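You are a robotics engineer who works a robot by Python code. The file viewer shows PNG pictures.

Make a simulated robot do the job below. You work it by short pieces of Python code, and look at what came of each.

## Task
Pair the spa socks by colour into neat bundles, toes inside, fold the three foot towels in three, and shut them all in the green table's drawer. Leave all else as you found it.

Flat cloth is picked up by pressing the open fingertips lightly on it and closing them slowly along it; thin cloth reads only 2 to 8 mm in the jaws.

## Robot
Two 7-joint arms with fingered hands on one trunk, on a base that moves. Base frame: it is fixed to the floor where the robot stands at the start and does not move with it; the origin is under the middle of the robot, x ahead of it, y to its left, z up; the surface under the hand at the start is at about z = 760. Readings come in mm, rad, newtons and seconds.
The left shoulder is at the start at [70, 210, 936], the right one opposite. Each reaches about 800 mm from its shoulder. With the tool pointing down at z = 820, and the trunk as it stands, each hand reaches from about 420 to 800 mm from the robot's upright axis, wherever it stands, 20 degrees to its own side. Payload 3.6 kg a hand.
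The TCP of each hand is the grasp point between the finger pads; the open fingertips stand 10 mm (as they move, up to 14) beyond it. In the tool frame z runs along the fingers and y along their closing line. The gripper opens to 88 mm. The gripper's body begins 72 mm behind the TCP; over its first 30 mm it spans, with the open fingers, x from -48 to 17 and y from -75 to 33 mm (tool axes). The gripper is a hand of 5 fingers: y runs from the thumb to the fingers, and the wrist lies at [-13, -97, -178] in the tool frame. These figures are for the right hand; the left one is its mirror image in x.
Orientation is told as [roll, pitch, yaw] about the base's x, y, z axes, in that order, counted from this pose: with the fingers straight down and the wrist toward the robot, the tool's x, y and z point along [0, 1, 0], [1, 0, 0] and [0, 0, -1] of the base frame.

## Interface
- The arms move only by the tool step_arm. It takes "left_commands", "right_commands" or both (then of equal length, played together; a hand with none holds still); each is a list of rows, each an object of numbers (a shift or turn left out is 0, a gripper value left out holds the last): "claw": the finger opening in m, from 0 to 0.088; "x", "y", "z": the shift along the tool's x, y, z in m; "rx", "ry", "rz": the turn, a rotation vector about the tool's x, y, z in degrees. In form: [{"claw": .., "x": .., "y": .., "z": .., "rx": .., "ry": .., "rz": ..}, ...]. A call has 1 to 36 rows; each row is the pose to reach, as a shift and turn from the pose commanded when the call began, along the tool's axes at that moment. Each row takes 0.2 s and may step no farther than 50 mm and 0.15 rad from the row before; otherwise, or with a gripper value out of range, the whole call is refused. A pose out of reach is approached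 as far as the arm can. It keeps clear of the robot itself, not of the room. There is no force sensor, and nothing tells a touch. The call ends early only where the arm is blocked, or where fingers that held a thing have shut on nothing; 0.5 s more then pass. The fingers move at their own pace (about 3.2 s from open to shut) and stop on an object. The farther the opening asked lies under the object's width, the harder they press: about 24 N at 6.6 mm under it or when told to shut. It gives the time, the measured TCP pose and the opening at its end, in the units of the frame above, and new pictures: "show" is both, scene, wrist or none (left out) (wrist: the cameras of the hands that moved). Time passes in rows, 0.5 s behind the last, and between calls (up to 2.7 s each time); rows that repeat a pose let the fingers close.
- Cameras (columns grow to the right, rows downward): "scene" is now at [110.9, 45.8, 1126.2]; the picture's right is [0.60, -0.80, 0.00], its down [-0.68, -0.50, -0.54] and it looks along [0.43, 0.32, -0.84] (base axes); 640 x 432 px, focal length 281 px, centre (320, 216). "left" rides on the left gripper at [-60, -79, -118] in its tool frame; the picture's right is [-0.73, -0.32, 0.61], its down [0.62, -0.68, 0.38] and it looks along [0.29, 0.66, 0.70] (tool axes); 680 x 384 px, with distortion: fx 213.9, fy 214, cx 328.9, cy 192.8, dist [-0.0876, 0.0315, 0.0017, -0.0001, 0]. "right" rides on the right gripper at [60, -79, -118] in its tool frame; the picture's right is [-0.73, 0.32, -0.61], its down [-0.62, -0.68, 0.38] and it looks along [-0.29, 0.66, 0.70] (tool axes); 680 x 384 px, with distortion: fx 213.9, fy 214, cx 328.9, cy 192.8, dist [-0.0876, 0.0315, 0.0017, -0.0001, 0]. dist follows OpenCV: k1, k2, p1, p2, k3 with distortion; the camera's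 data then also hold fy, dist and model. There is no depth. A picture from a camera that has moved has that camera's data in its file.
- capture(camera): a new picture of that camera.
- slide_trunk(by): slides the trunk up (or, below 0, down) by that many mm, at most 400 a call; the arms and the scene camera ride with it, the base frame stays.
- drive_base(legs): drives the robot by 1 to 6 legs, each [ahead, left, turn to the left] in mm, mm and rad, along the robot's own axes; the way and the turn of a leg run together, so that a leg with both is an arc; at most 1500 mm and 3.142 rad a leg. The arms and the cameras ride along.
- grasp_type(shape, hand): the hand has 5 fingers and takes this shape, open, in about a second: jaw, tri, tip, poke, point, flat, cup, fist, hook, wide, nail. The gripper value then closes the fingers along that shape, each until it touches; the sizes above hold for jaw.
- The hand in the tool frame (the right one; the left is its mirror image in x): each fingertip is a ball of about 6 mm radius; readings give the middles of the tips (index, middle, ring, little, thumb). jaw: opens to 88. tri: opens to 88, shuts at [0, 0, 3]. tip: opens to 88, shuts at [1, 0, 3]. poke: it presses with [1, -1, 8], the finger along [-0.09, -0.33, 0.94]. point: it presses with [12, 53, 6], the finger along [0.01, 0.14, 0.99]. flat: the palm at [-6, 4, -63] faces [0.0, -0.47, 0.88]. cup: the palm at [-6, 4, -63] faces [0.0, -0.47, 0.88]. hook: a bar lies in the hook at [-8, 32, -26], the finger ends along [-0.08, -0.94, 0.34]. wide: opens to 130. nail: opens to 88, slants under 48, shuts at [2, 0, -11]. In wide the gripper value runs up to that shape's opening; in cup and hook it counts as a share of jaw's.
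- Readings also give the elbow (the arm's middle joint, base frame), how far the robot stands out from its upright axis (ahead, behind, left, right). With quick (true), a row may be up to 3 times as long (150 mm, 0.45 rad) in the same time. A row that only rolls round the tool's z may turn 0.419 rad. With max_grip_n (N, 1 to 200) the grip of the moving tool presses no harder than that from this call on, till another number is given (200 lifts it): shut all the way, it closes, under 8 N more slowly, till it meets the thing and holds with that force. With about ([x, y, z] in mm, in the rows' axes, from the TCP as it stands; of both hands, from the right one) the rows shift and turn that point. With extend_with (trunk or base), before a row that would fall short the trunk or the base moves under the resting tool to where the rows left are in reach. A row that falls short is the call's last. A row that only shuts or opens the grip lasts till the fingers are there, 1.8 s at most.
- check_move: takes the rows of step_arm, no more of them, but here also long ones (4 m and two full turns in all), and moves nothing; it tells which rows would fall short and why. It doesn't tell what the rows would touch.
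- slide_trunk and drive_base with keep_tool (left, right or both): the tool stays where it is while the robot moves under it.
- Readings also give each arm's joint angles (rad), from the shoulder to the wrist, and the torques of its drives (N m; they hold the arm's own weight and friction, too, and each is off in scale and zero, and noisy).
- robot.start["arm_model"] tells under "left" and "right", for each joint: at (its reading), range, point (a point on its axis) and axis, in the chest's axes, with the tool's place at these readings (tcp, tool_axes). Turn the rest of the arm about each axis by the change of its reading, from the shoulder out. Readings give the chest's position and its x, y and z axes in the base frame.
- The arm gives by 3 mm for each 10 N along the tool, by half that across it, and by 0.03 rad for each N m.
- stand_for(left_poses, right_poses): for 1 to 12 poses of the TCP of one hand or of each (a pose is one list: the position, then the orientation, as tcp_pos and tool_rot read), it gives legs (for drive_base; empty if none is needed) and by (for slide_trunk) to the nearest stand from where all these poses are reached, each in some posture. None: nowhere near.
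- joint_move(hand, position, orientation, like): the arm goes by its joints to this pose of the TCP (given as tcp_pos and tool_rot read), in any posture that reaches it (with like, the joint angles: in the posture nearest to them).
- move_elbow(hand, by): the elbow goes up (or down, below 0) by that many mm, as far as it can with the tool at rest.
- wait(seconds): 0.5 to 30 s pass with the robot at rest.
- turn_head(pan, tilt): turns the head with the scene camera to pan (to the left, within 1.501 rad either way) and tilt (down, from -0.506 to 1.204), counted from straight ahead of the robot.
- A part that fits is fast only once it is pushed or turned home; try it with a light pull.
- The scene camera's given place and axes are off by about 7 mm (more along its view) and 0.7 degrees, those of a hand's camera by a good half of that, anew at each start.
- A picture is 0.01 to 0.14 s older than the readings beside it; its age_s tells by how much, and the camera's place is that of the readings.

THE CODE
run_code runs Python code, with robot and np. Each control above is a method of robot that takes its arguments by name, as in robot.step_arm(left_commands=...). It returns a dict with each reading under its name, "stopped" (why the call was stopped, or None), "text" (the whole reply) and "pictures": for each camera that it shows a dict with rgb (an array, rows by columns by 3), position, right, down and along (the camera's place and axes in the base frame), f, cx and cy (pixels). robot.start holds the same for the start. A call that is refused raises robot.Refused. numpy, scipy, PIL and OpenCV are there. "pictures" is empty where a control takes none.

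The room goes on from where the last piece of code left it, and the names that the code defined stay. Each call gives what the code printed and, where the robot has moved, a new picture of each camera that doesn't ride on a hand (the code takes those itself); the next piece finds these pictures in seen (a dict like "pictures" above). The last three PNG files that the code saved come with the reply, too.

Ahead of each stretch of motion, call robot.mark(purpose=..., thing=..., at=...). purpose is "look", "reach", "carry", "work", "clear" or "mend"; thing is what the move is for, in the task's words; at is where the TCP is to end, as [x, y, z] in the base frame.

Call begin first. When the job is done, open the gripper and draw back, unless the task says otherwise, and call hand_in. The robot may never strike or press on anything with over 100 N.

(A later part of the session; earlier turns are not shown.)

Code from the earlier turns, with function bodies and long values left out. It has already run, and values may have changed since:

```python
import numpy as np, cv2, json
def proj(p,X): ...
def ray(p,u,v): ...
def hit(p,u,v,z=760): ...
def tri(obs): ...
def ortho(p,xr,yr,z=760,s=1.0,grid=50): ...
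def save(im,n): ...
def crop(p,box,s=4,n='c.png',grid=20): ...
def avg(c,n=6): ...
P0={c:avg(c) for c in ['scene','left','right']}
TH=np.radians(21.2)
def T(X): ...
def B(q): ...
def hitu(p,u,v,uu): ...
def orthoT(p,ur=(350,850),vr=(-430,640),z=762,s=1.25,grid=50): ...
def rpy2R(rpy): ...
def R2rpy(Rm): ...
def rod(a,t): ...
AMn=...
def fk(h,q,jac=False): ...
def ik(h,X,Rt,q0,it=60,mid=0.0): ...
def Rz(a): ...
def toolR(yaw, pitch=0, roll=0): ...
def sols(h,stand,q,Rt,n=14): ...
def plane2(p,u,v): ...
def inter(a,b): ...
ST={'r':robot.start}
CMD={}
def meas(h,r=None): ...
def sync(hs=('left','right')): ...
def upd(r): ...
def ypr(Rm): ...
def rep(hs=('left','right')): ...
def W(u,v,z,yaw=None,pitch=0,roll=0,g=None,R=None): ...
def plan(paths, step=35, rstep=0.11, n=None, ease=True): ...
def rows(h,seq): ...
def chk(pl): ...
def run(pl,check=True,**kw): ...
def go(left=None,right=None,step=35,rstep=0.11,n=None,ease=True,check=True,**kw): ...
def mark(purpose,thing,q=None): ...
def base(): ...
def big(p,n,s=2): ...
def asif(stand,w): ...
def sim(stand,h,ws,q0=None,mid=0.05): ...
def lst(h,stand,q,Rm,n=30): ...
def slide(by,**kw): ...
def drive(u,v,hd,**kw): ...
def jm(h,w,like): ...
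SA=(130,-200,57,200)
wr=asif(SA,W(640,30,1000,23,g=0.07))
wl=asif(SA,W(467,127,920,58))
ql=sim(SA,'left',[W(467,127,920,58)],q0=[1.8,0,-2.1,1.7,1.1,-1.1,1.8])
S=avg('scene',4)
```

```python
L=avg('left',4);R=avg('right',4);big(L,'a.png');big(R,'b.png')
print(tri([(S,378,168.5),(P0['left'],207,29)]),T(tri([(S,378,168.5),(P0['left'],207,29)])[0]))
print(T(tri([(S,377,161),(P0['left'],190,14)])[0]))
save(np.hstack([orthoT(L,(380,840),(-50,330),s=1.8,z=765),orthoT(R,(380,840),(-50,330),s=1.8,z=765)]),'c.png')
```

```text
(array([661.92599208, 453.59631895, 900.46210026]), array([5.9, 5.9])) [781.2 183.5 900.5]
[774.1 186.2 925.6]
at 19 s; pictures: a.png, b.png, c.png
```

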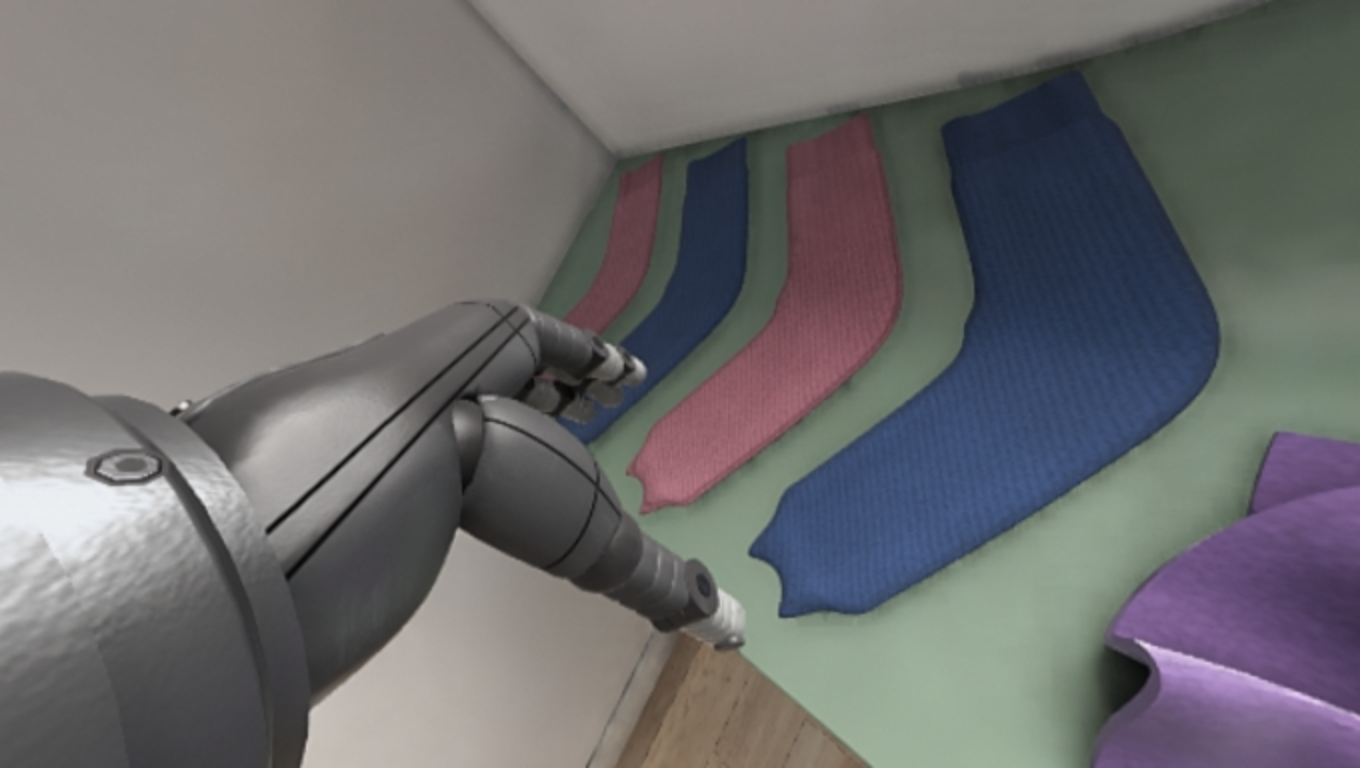

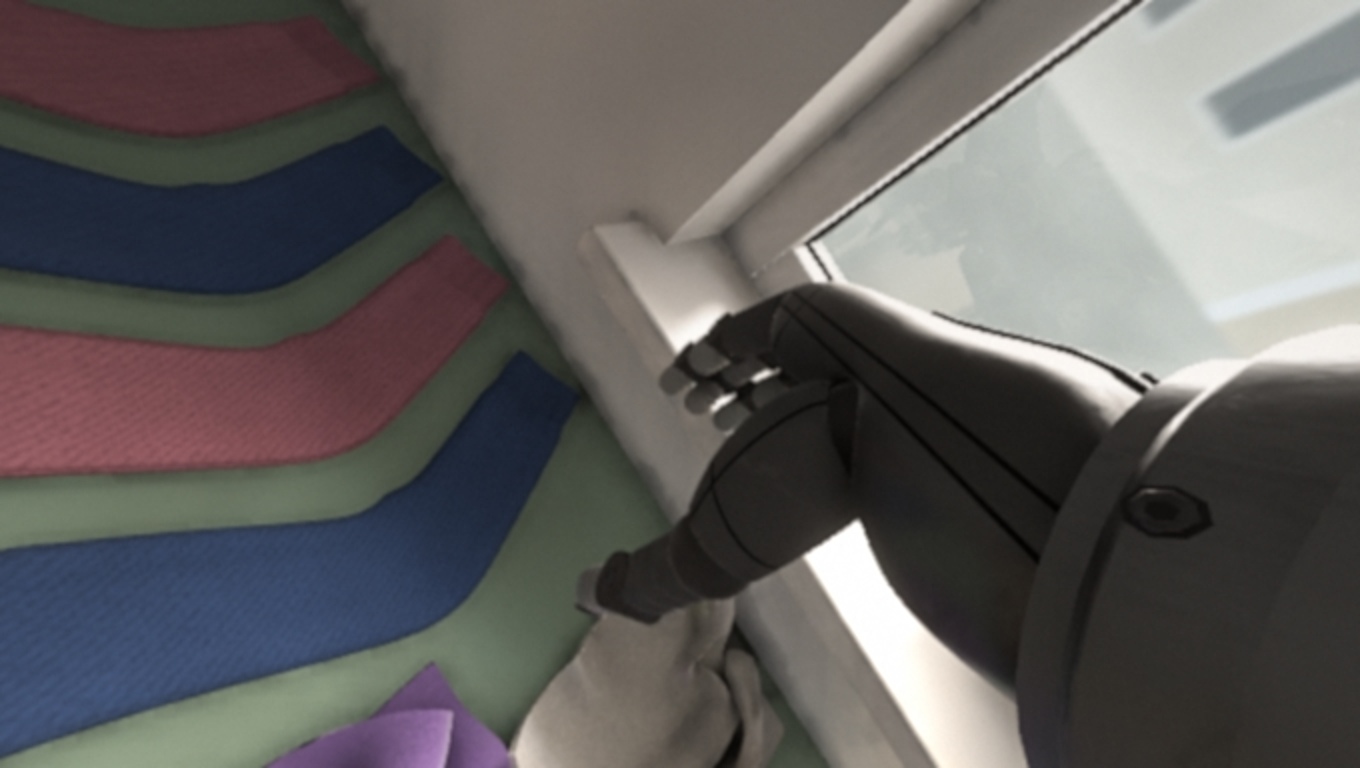

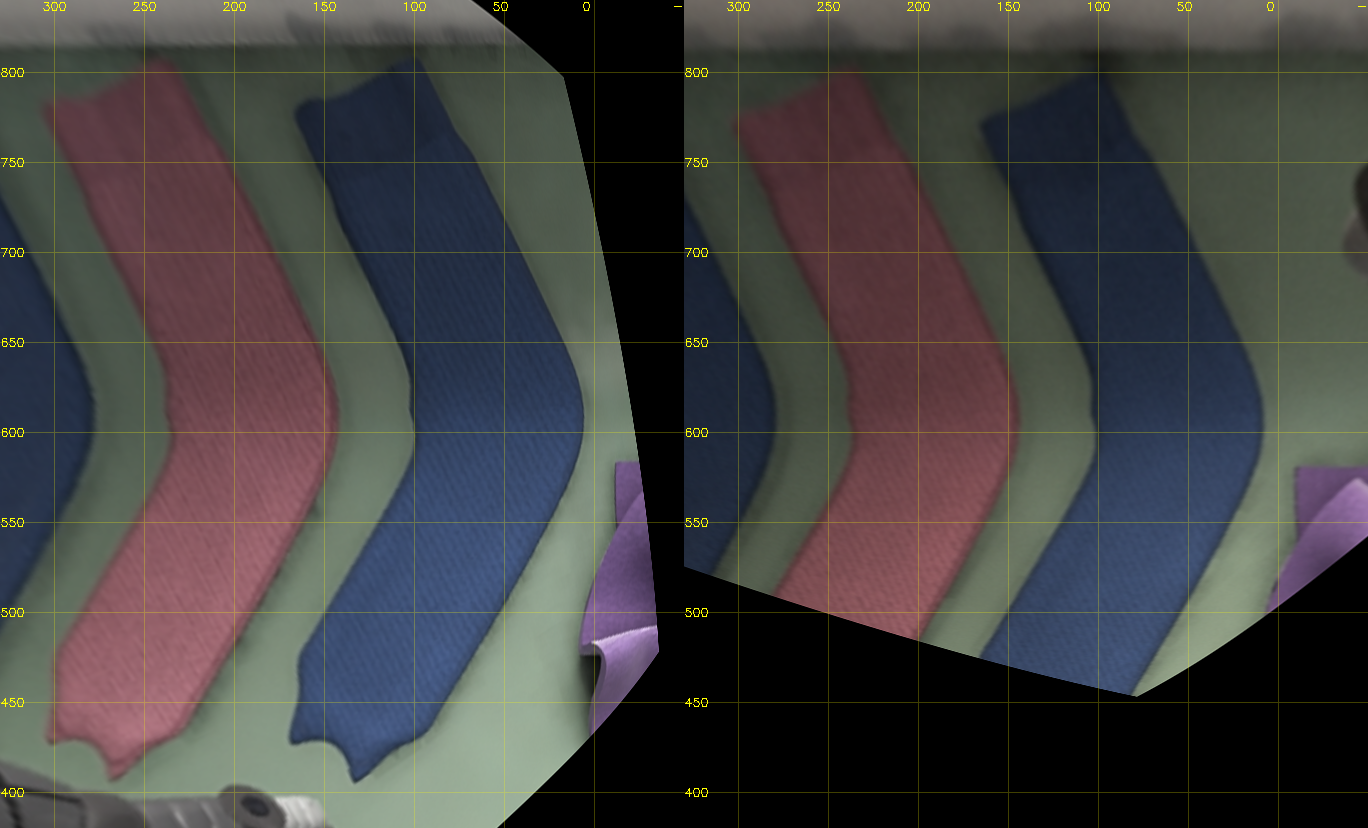

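```python
def tips(h):
    X,Rm=meas(h);return np.array([T(X+Rm@np.array(t)) for t in ST['r'][h+'_fingertips']])
mark('reach','blue sock',(465,122,786))
go(left=[W(464,126,840,60,g=0.066),W(465,122,786,60,g=0.062)],right=[W(695,86,825,24,g=0.066),W(733,103,786,24,g=0.066)])
rep();print(tips('left'),tips('right'));print(ST['r']['left_fingertips'],ST['r']['right_fingertips'])
L=avg('left',2);R=avg('right',2);big(L,'a.png');big(R,'b.png')
```

```text
t 22.8 base [125.6, -198.0, 1135.0] 57.8
  left [465.5, 122.2, 785.8] [59.9, 0.2, 0.0] err [0.5, 0.2, -0.2] grip 62.9 elbow [183.0, 203.6, 1071.0]
     q [1.395, -0.056, -1.948, 1.616, 0.721, -1.414, 1.951] tau [11.38, -1.42, 5.22, 0.46, -0.39, -0.15, 0.03]
  right [732.7, 104.5, 785.6] [24.0, 0.1, 0.1] err [-0.3, 1.5, -0.4] grip 65.5 elbow [644.4, -194.2, 1124.0]
     q [1.599, 0.906, -2.171, 1.59, -2.36, 0.939, -1.407] tau [10.3, 0.49, 4.54, -0.11, -0.61, 0.05, 0.02]
[[487.9 151.8 781.3]
 [475.6 158.6 782. ]
 [465.2 166.2 785.9]
 [454.3 174.7 797.5]
 [447.1  90.6 782.7]] [[766.  125.3 782.5]
 [771.3 112.6 782.5]
 [778.7 100.3 785.5]
 [783.7  88.  797.7]
 [696.   89.  783.9]]
[[-4.5, 36.8, 4.6], [9.5, 36.5, 3.9], [22.3, 37.9, 0.1], [36.0, 39.8, -11.5], [0.0, -36.6, 3.0]] [[5.4, 38.9, 3.2], [-8.3, 38.6, 3.2], [-22.6, 40.3, 0.1], [-35.8, 39.9, -12.1], [0.7, -39.8, 1.6]]
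at 23 s; pictures: scene, a.png, b.png
```

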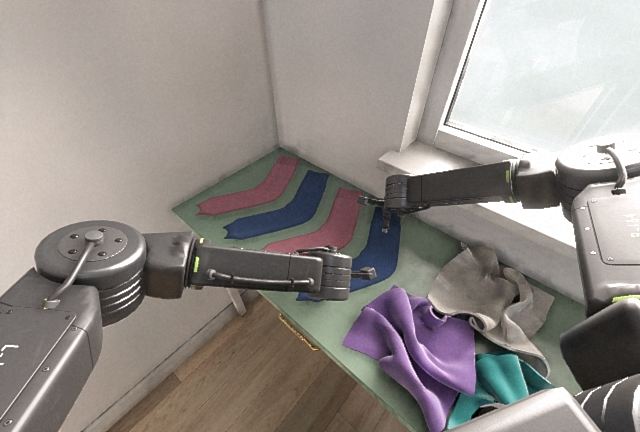

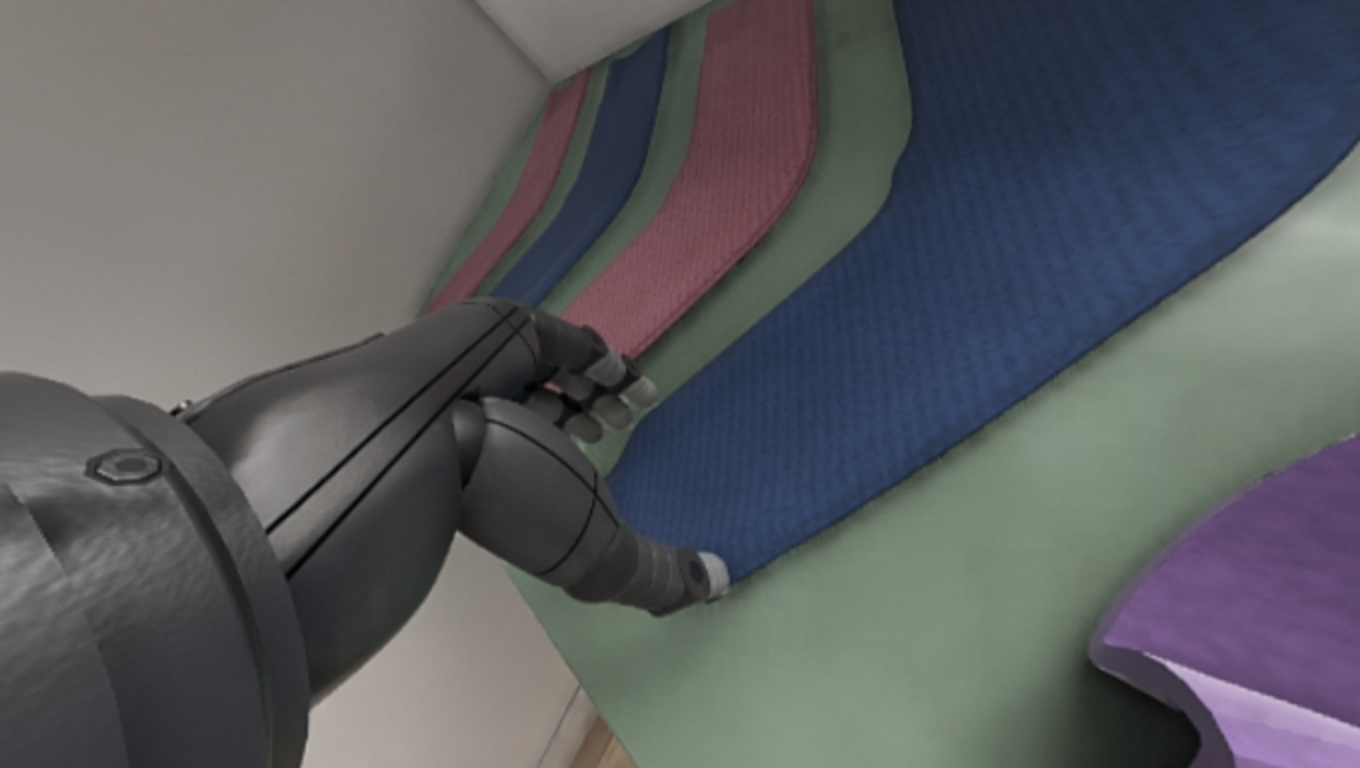

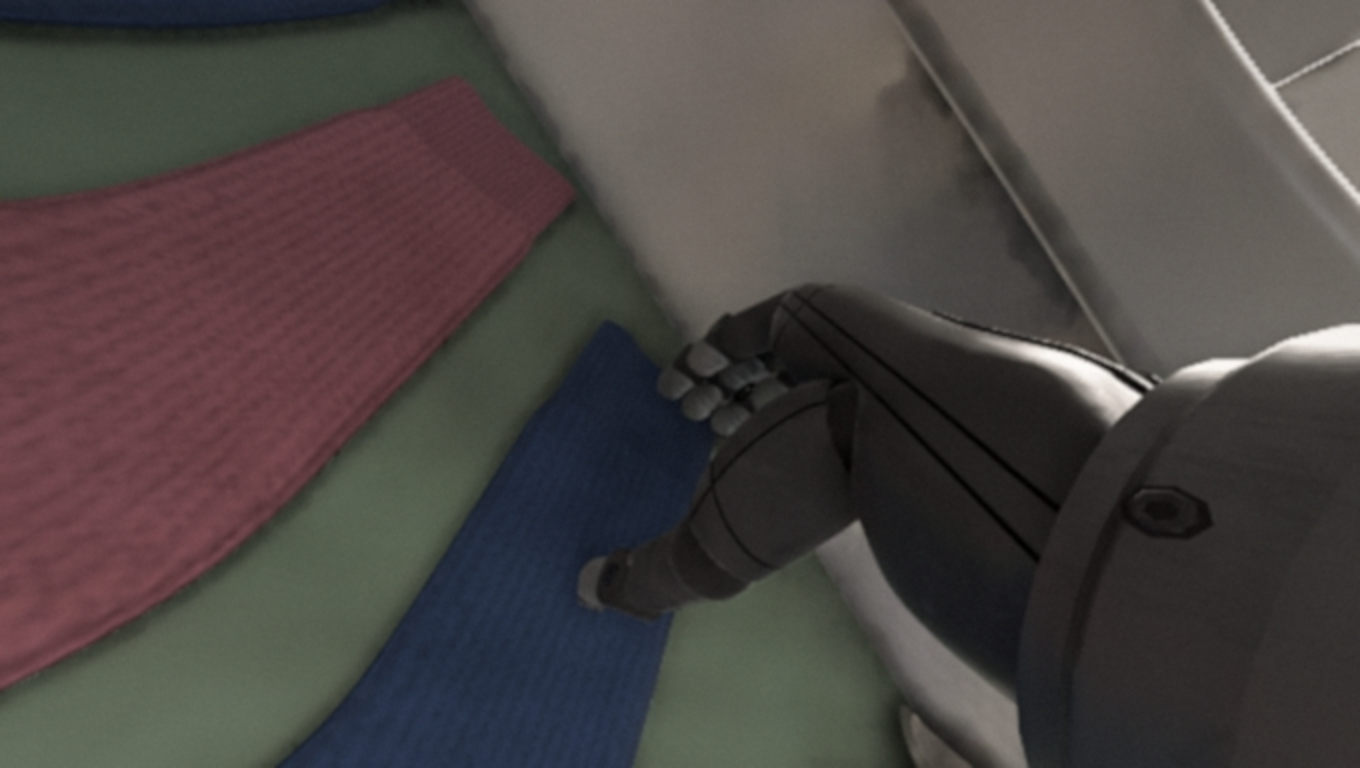

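```python
go(left=[W(465,122,770,60,g=0.056)],right=[W(733,103,769.5,24,g=0.062)],step=7)
rep();print(tips('left'),tips('right'))
L=avg('left',2);R=avg('right',2);crop(L,(220,120,460,330),4,'a.png');crop(R,(220,120,460,330),4,'b.png')
```

```text
t 24.4 base [125.6, -198.0, 1135.1] 57.8
  left [465.6, 122.2, 770.8] [59.9, 0.3, 0.0] err [0.6, 0.2, 0.8] grip 56.2 elbow [180.6, 200.2, 1054.0]
     q [1.335, -0.054, -1.939, 1.583, 0.667, -1.414, 1.93] tau [10.08, -2.32, 4.45, 0.44, -0.15, 0.01, 0.04]
  right [732.9, 104.1, 771.1] [24.0, 0.3, 0.1] err [-0.1, 1.1, 1.6] grip 61.0 elbow [643.0, -189.4, 1117.0]
     q [1.56, 0.888, -2.173, 1.557, -2.386, 0.915, -1.382] tau [9.2, 0.31, 3.4, -0.37, -0.26, 0.1, -0.02]
[[486.3 147.5 768.6]
 [475.  156.5 768.2]
 [463.3 164.1 771.3]
 [453.  169.9 781.3]
 [448.7  92.8 767.9]] [[765.2 124.2 767.6]
 [770.1 110.7 768.6]
 [777.2  98.4 770.7]
 [782.5  86.5 781.8]
 [698.4  88.7 768.2]]
at 24 s; pictures: scene, a.png, b.png
```

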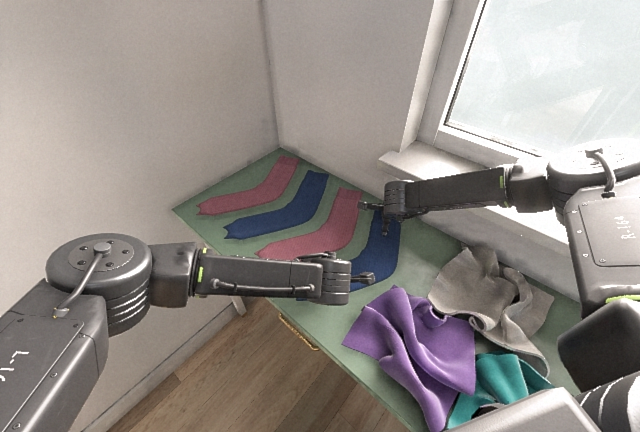

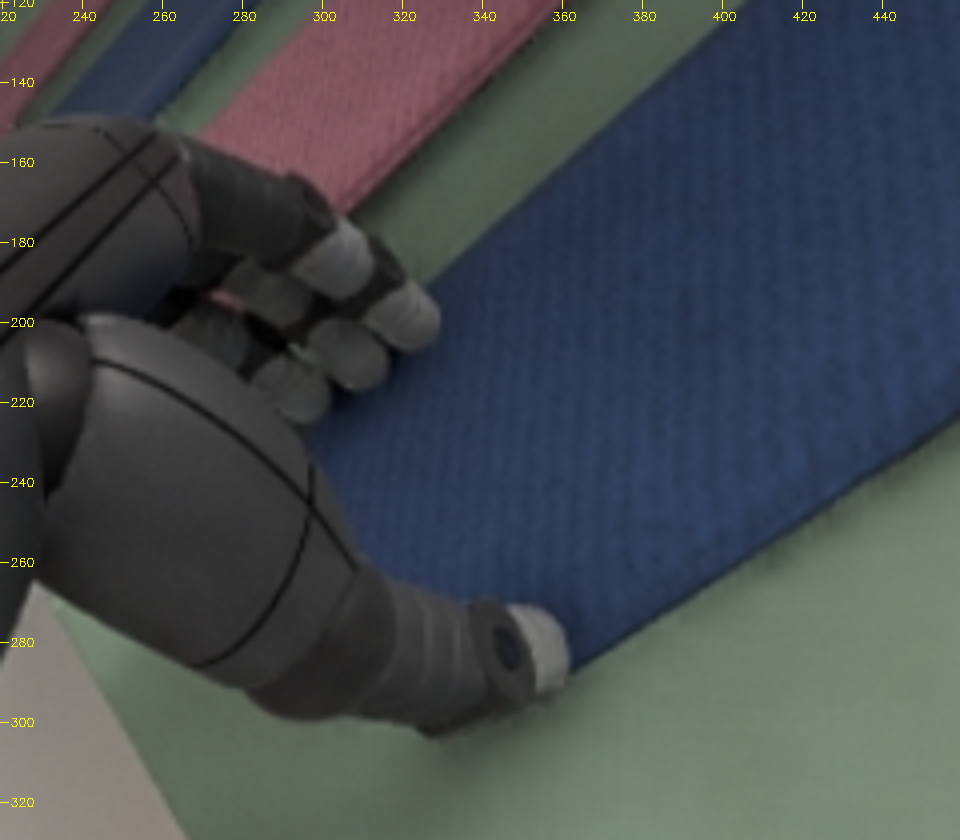

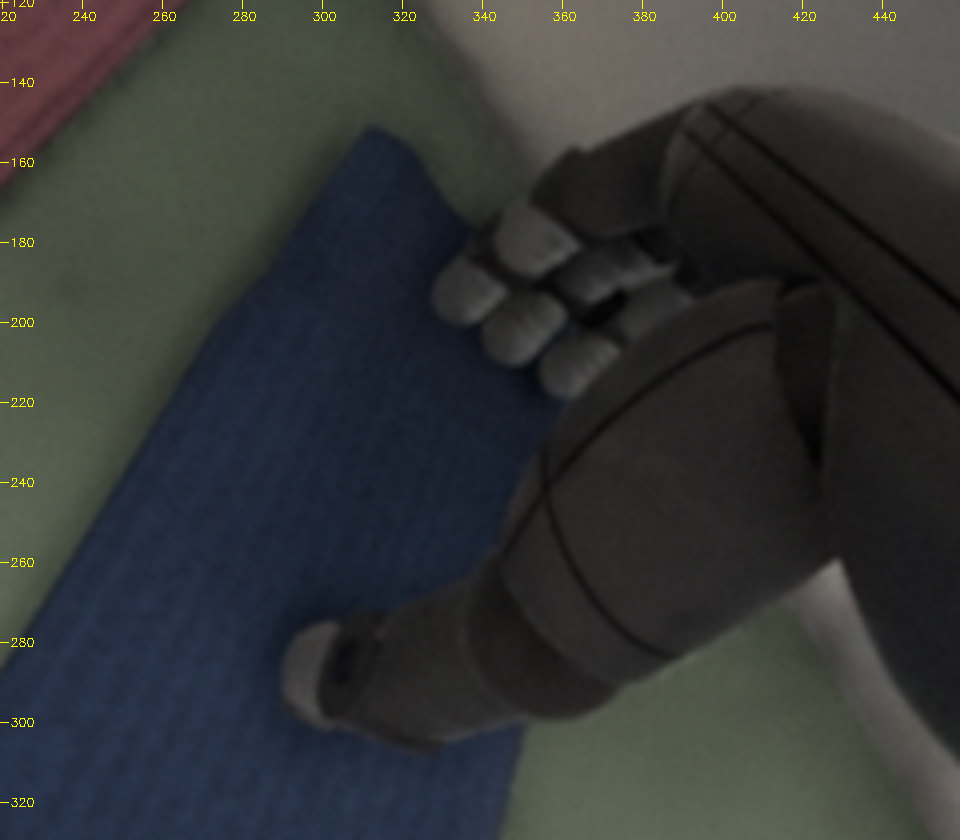

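```python
mark('work','blue sock',(465,122,770))
go(left=[W(465,122,769.5,60,g=0.0)],right=[W(733-26*.914,103-26*.407,769.5,24,g=0.0)],n=14,ease=False)
rep();print(tips('left'),tips('right'))
L=avg('left',2);R=avg('right',2);big(L,'a.png');big(R,'b.png')
```

```text
t 27.8 base [125.6, -198.0, 1135.1] 57.8
  left [465.7, 121.7, 770.6] [59.9, 0.3, 0.0] err [0.7, -0.3, 1.1] grip 8.9 elbow [179.7, 200.6, 1054.0]
     q [1.333, -0.054, -1.939, 1.583, 0.667, -1.412, 1.932] tau [10.27, -0.82, 3.98, 0.73, -0.05, -0.2, -0.02]
  right [709.4, 93.5, 771.2] [24.0, 0.3, 0.2] err [0.2, 1.1, 1.7] grip 7.8 elbow [644.8, -198.6, 1117.0]
     q [1.562, 0.918, -2.171, 1.67, -2.442, 0.983, -1.312] tau [8.67, 0.61, 3.19, 0.19, -0.16, 0.22, 0.0]
[[471.8 132.1 767.6]
 [462.1 134.2 768.8]
 [449.2 138.4 770.6]
 [438.6 146.9 780.4]
 [466.7 122.5 772.7]] [[719.5  99.6 769. ]
 [722.3  88.  769.1]
 [723.9  74.8 770.6]
 [731.5  63.7 781.3]
 [708.4  94.6 771.6]]
at 28 s; pictures: scene, a.png, b.png
```

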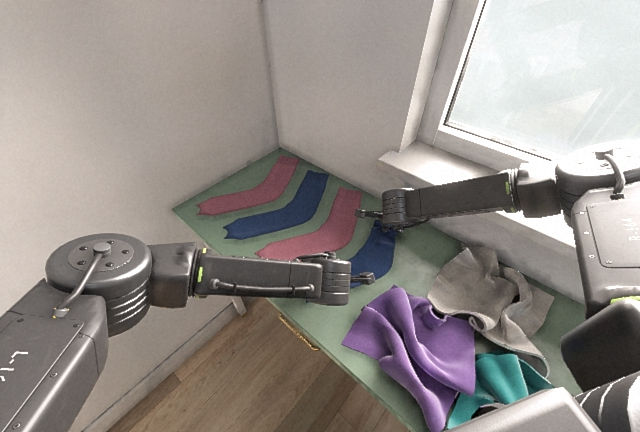

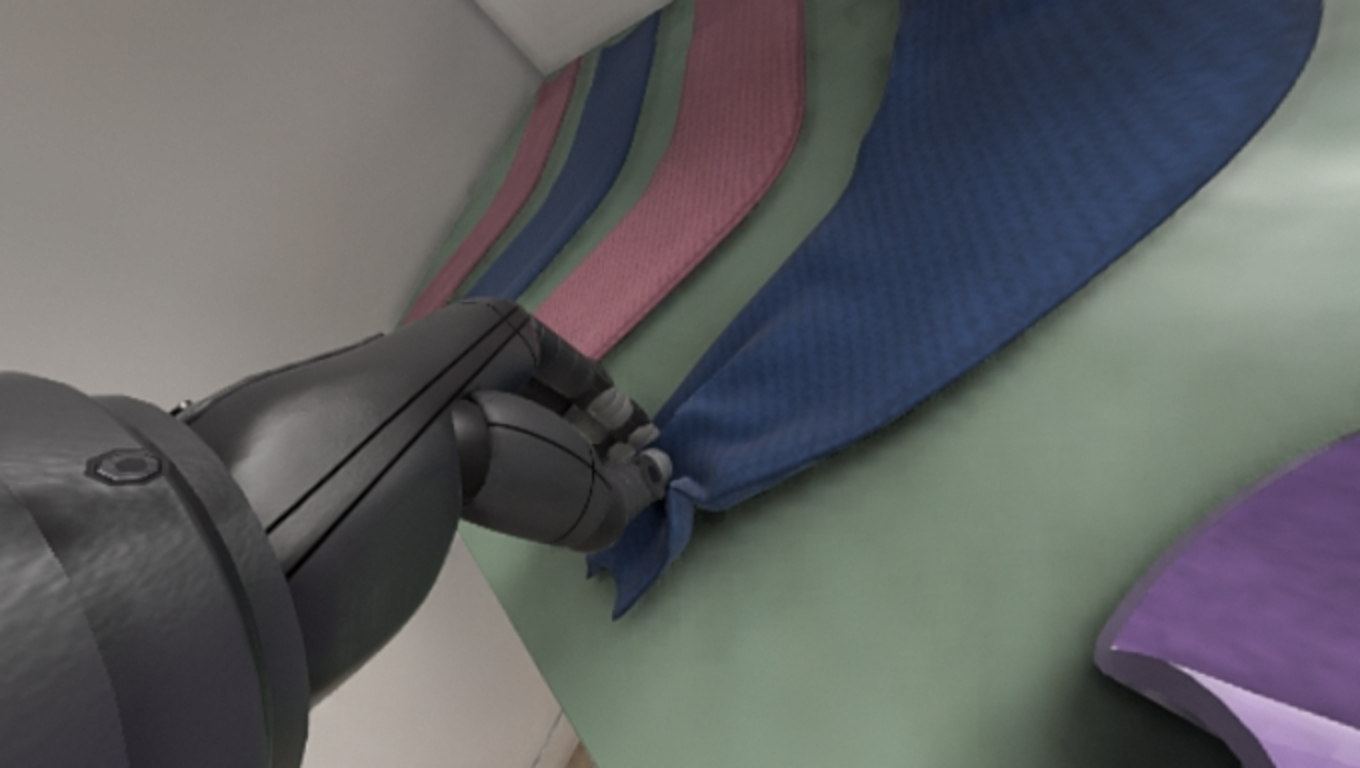

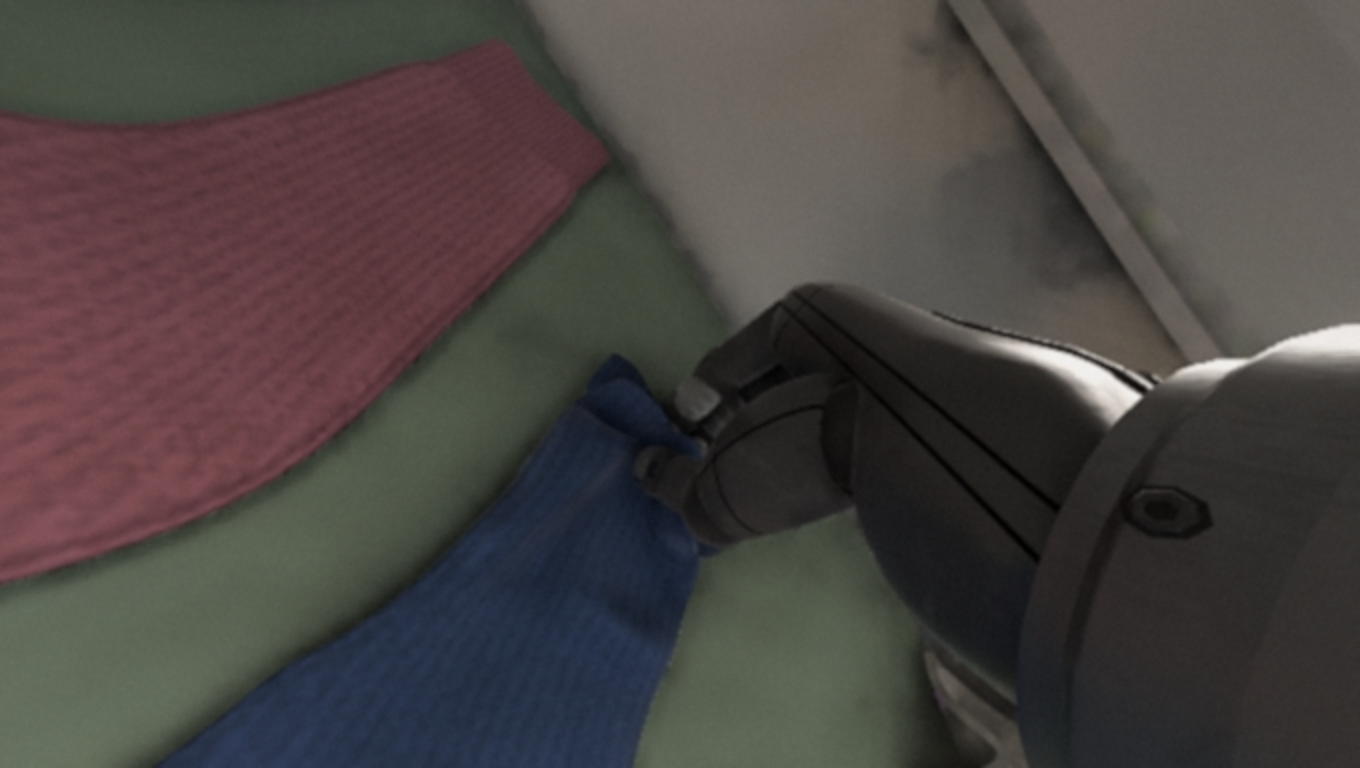

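```python
mark('carry','blue sock',(450,122,870))
go(left=[W(450,120,805,60),W(447,122,870,60)],right=[W(694,91,805,24),W(691,93,870,24)],step=25)
rep()
L=avg('left',2);R=avg('right',2);S=avg('scene',2);big(L,'a.png');big(R,'b.png');crop(S,(200,130,460,350),4,'c.png')
```

```text
t 29.8 base [125.6, -198.0, 1135.0] 57.8
  left [447.0, 122.1, 869.7] [59.9, 0.2, 0.0] err [0.0, 0.1, -0.3] grip 8.9 elbow [179.0, 212.7, 1169.0]
     q [1.719, -0.03, -1.977, 1.82, 0.986, -1.386, 2.051] tau [11.74, 0.29, 4.95, -0.97, -0.29, -0.13, -0.01]
  right [690.4, 93.7, 870.3] [24.0, 0.1, 0.2] err [-0.6, 0.7, 0.3] grip 5.5 elbow [647.9, -226.6, 1161.0]
     q [1.796, 1.007, -2.138, 1.878, -2.276, 1.171, -1.433] tau [9.98, -1.66, 5.24, -0.04, -0.6, 0.12, -0.01]
at 30 s; pictures: scene, a.png, b.png, c.png
```

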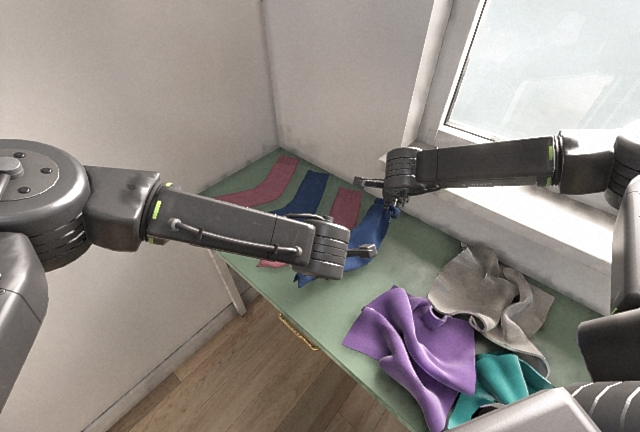

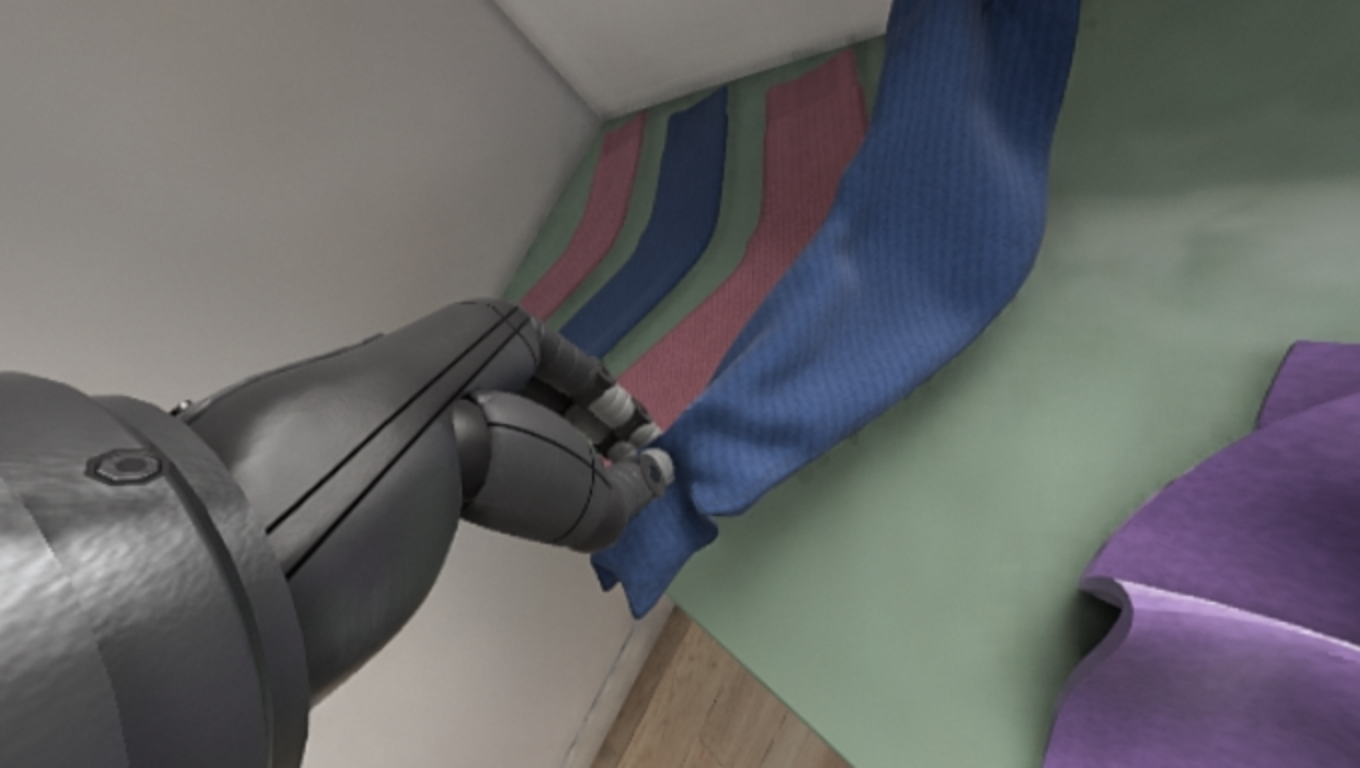

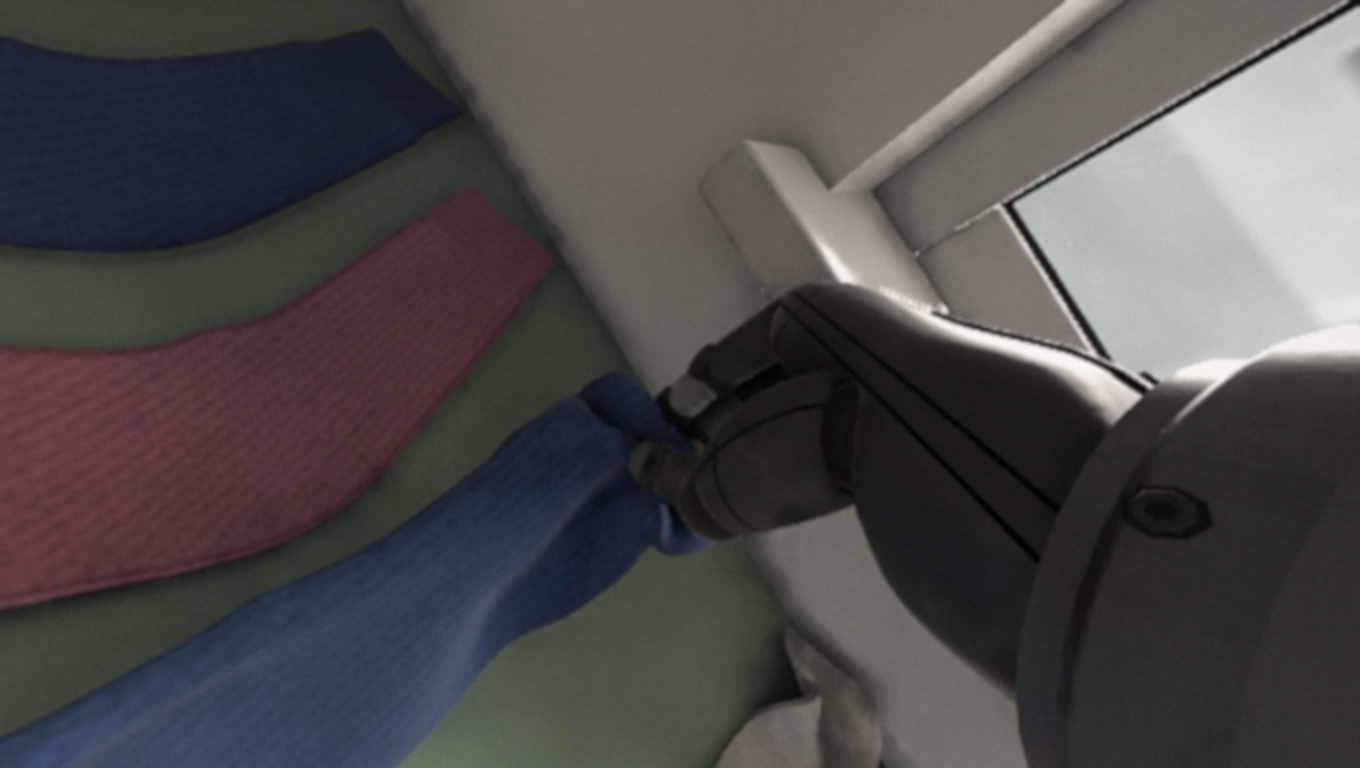

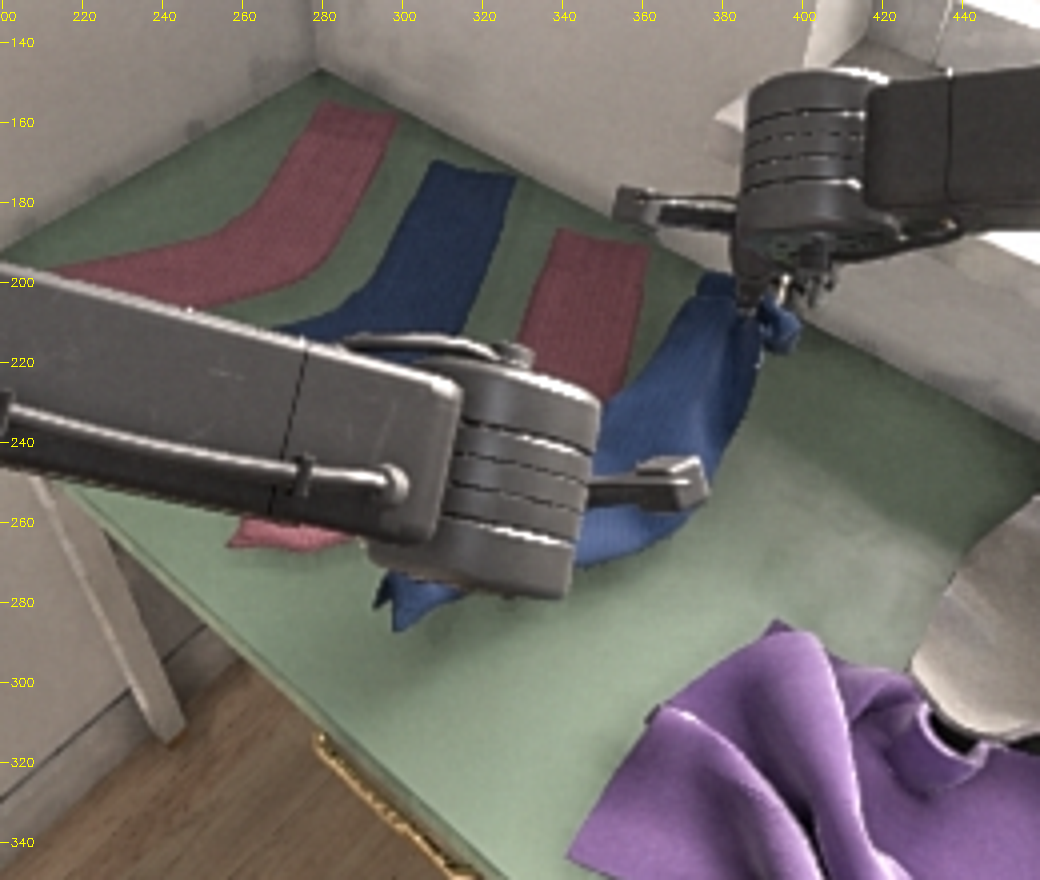

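```python
X,res=tri([(L,521,125),(S,367,262)]);print(T(X),res)
mark('carry','blue sock',(465,393,770))
if T(X)[2]<785: go(left=[W(447,122,890,60)],right=[W(691,93,890,24)],step=25)
drive(126,-62,57.8);rep()
```

```text
[508.9  33.6 910.6] [3.1 3.1]
t 32.0 base [121.6, -64.7, 1135.0] 57.9
  left [444.3, 255.5, 869.8] [59.9, 0.2, 0.0] err [0.0, 0.0, 0.0] grip 8.9 elbow [176.3, 346.7, 1169.0]
     q [1.719, -0.031, -1.977, 1.82, 0.986, -1.388, 2.049] tau [11.18, 1.32, 4.79, -1.06, -0.39, -0.12, 0.0]
  right [687.6, 227.2, 870.3] [24.0, 0.2, 0.2] err [0.0, 0.0, 0.0] grip 5.5 elbow [645.2, -92.6, 1161.0]
     q [1.796, 1.009, -2.138, 1.878, -2.276, 1.171, -1.433] tau [9.19, -2.46, 5.14, -0.34, -0.58, 0.0, 0.01]
at 32 s; pictures: scene
```

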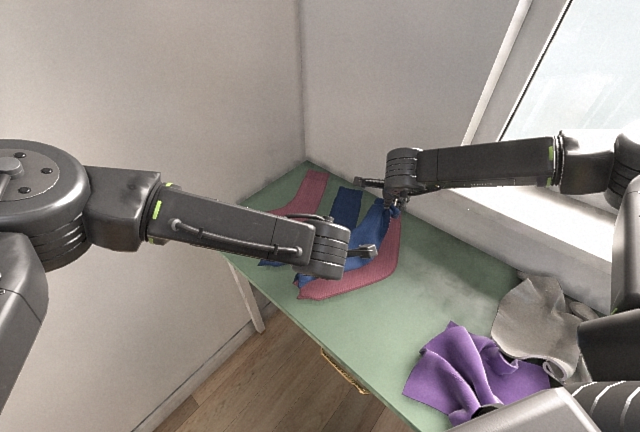

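```python
go(left=[W(458,345,862,60),W(465,378,815,60)],right=[W(702,316,862,24),W(709,349,815,24)],step=25)
rep()
L=avg('left',2);R=avg('right',2);S=avg('scene',2);big(L,'a.png');big(R,'b.png');crop(S,(200,130,460,350),4,'c.png')
```

```text
t 36.9 base [121.6, -64.7, 1135.4] 57.9
  left [465.1, 378.3, 814.5] [59.9, 0.1, 0.0] err [0.1, 0.3, -0.5] grip 8.9 elbow [154.8, 365.8, 1134.0]
     q [1.611, 0.058, -2.089, 1.48, 0.923, -1.086, 1.792] tau [12.99, -0.38, 4.56, -1.37, -0.44, -0.01, 0.07]
  right [709.0, 349.5, 814.3] [24.0, 0.1, 0.1] err [-0.0, 0.5, -0.7] grip 5.5 elbow [608.8, 32.0, 1122.0]
     q [1.571, 0.588, -2.066, 1.25, -2.147, 0.984, -1.543] tau [12.27, 0.91, 4.16, -0.6, -0.71, -0.08, 0.05]
at 37 s; pictures: scene, a.png, b.png, c.png
```

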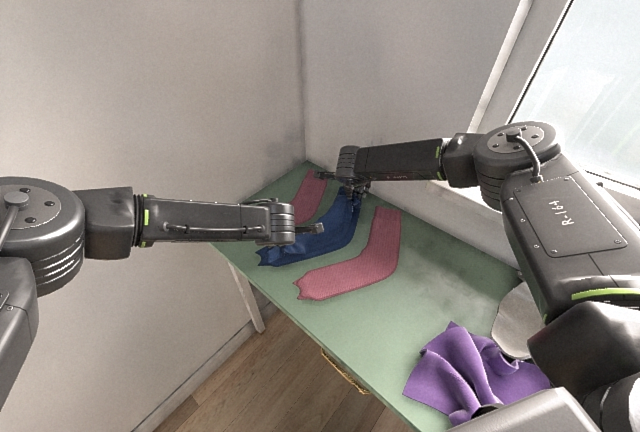

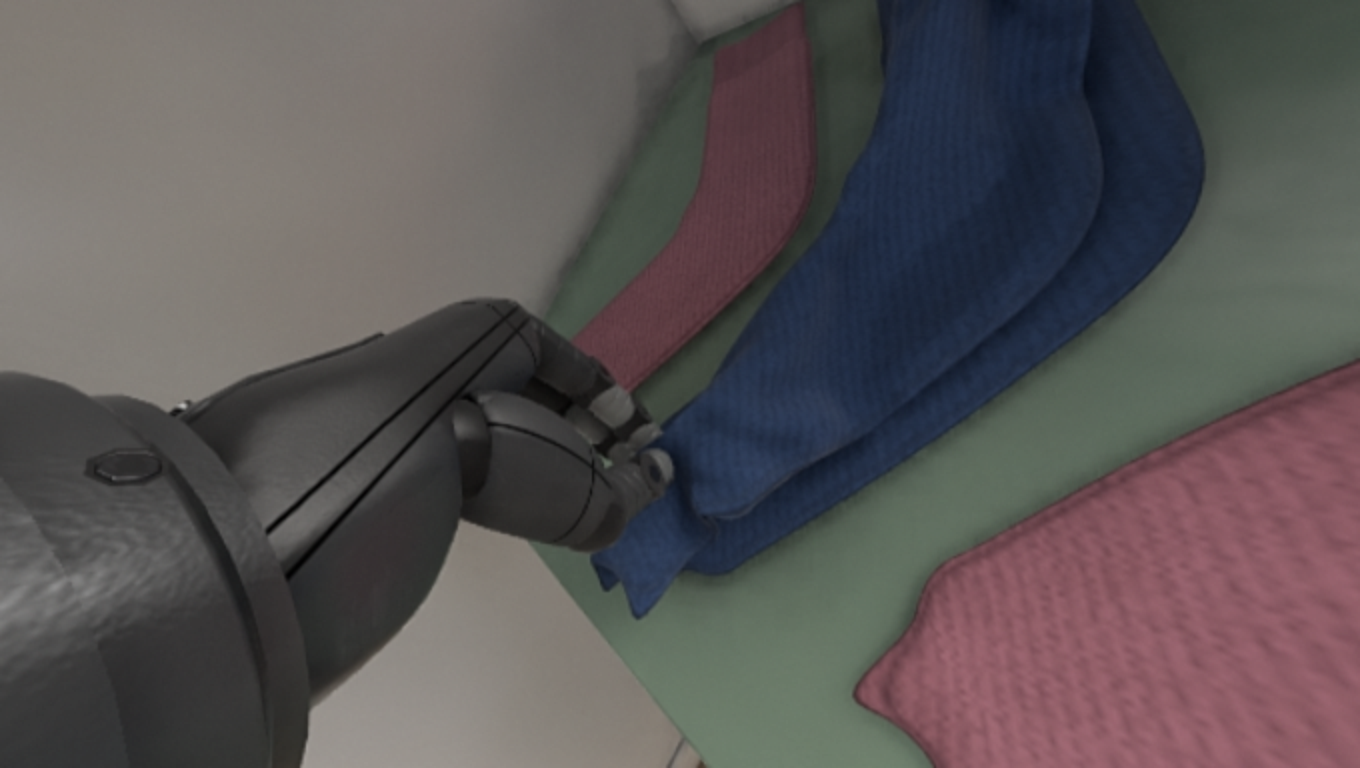

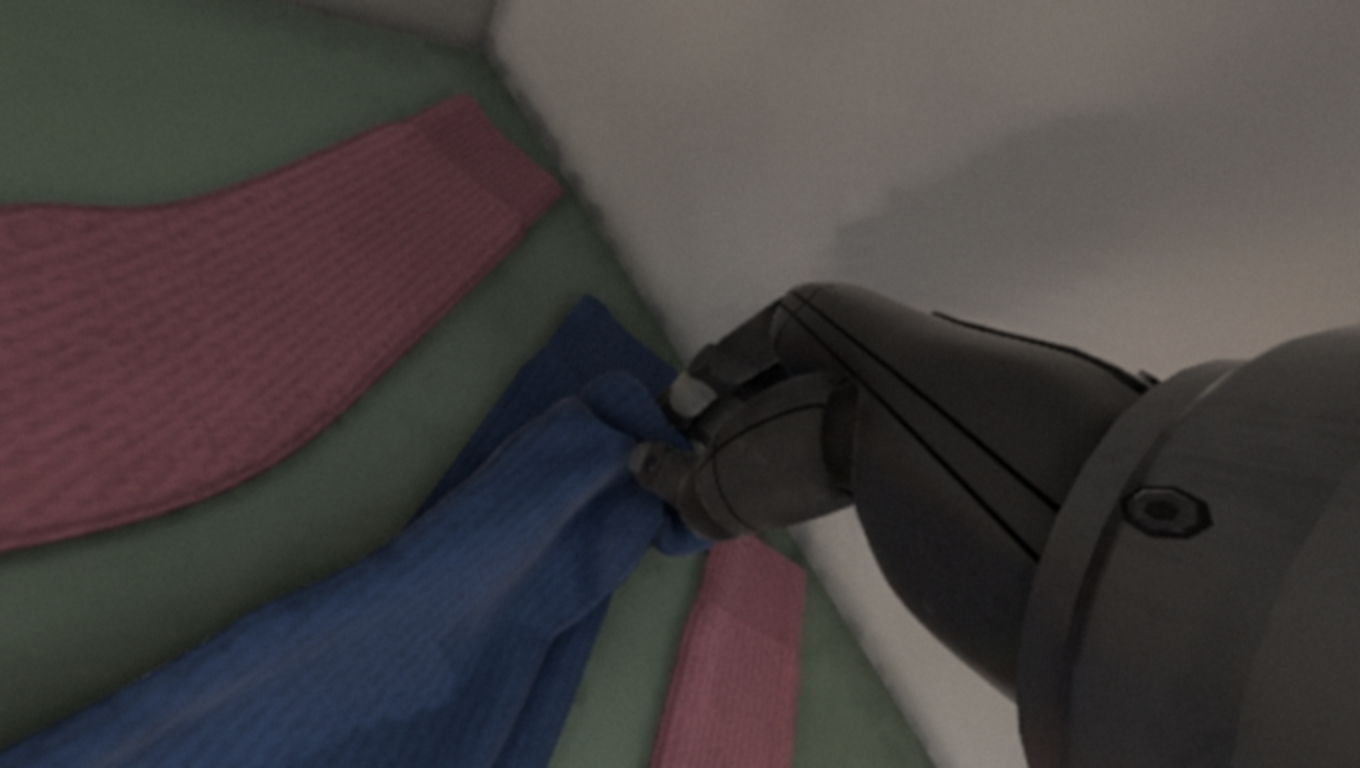

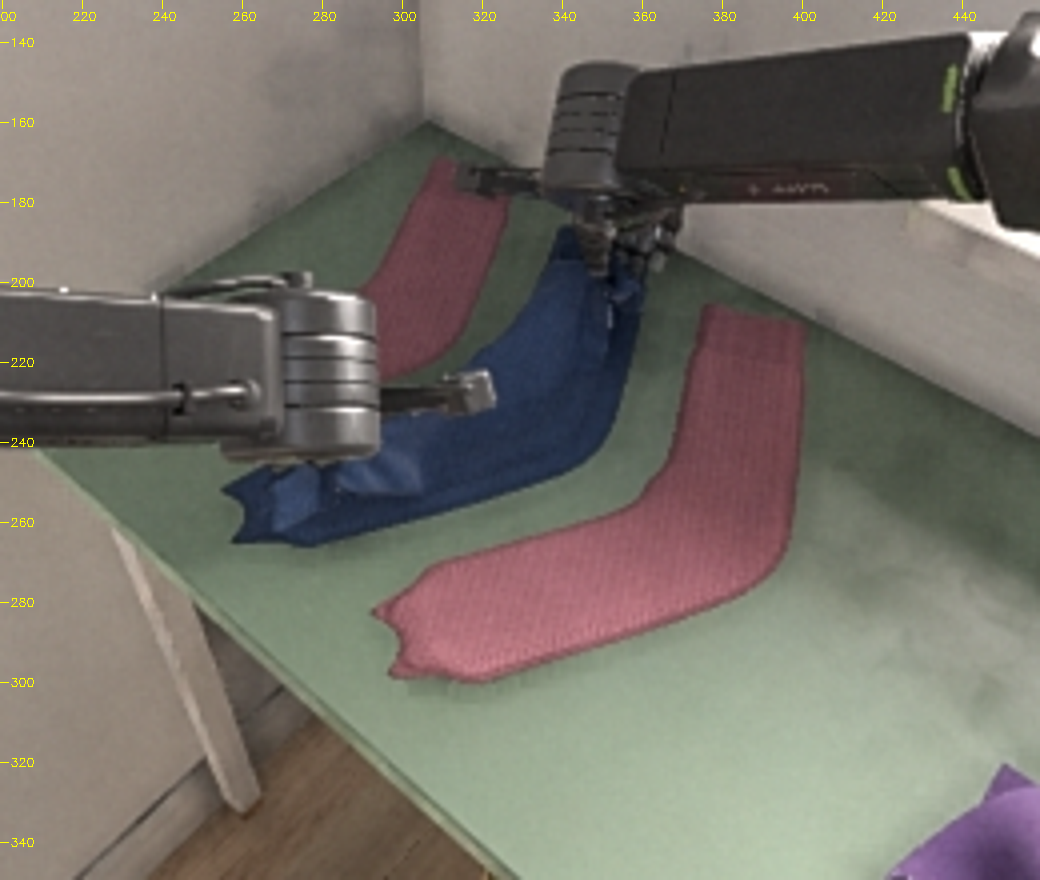

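```python
def enh(im,g=0.6): return (255*(im/255.)**g).astype(np.uint8)
save(enh(np.hstack([orthoT(L,(380,840),(200,520),s=2,z=765),orthoT(S,(380,840),(200,520),s=2,z=765)])),'a.png')
```

```text
at 37 s; pictures: a.png
```

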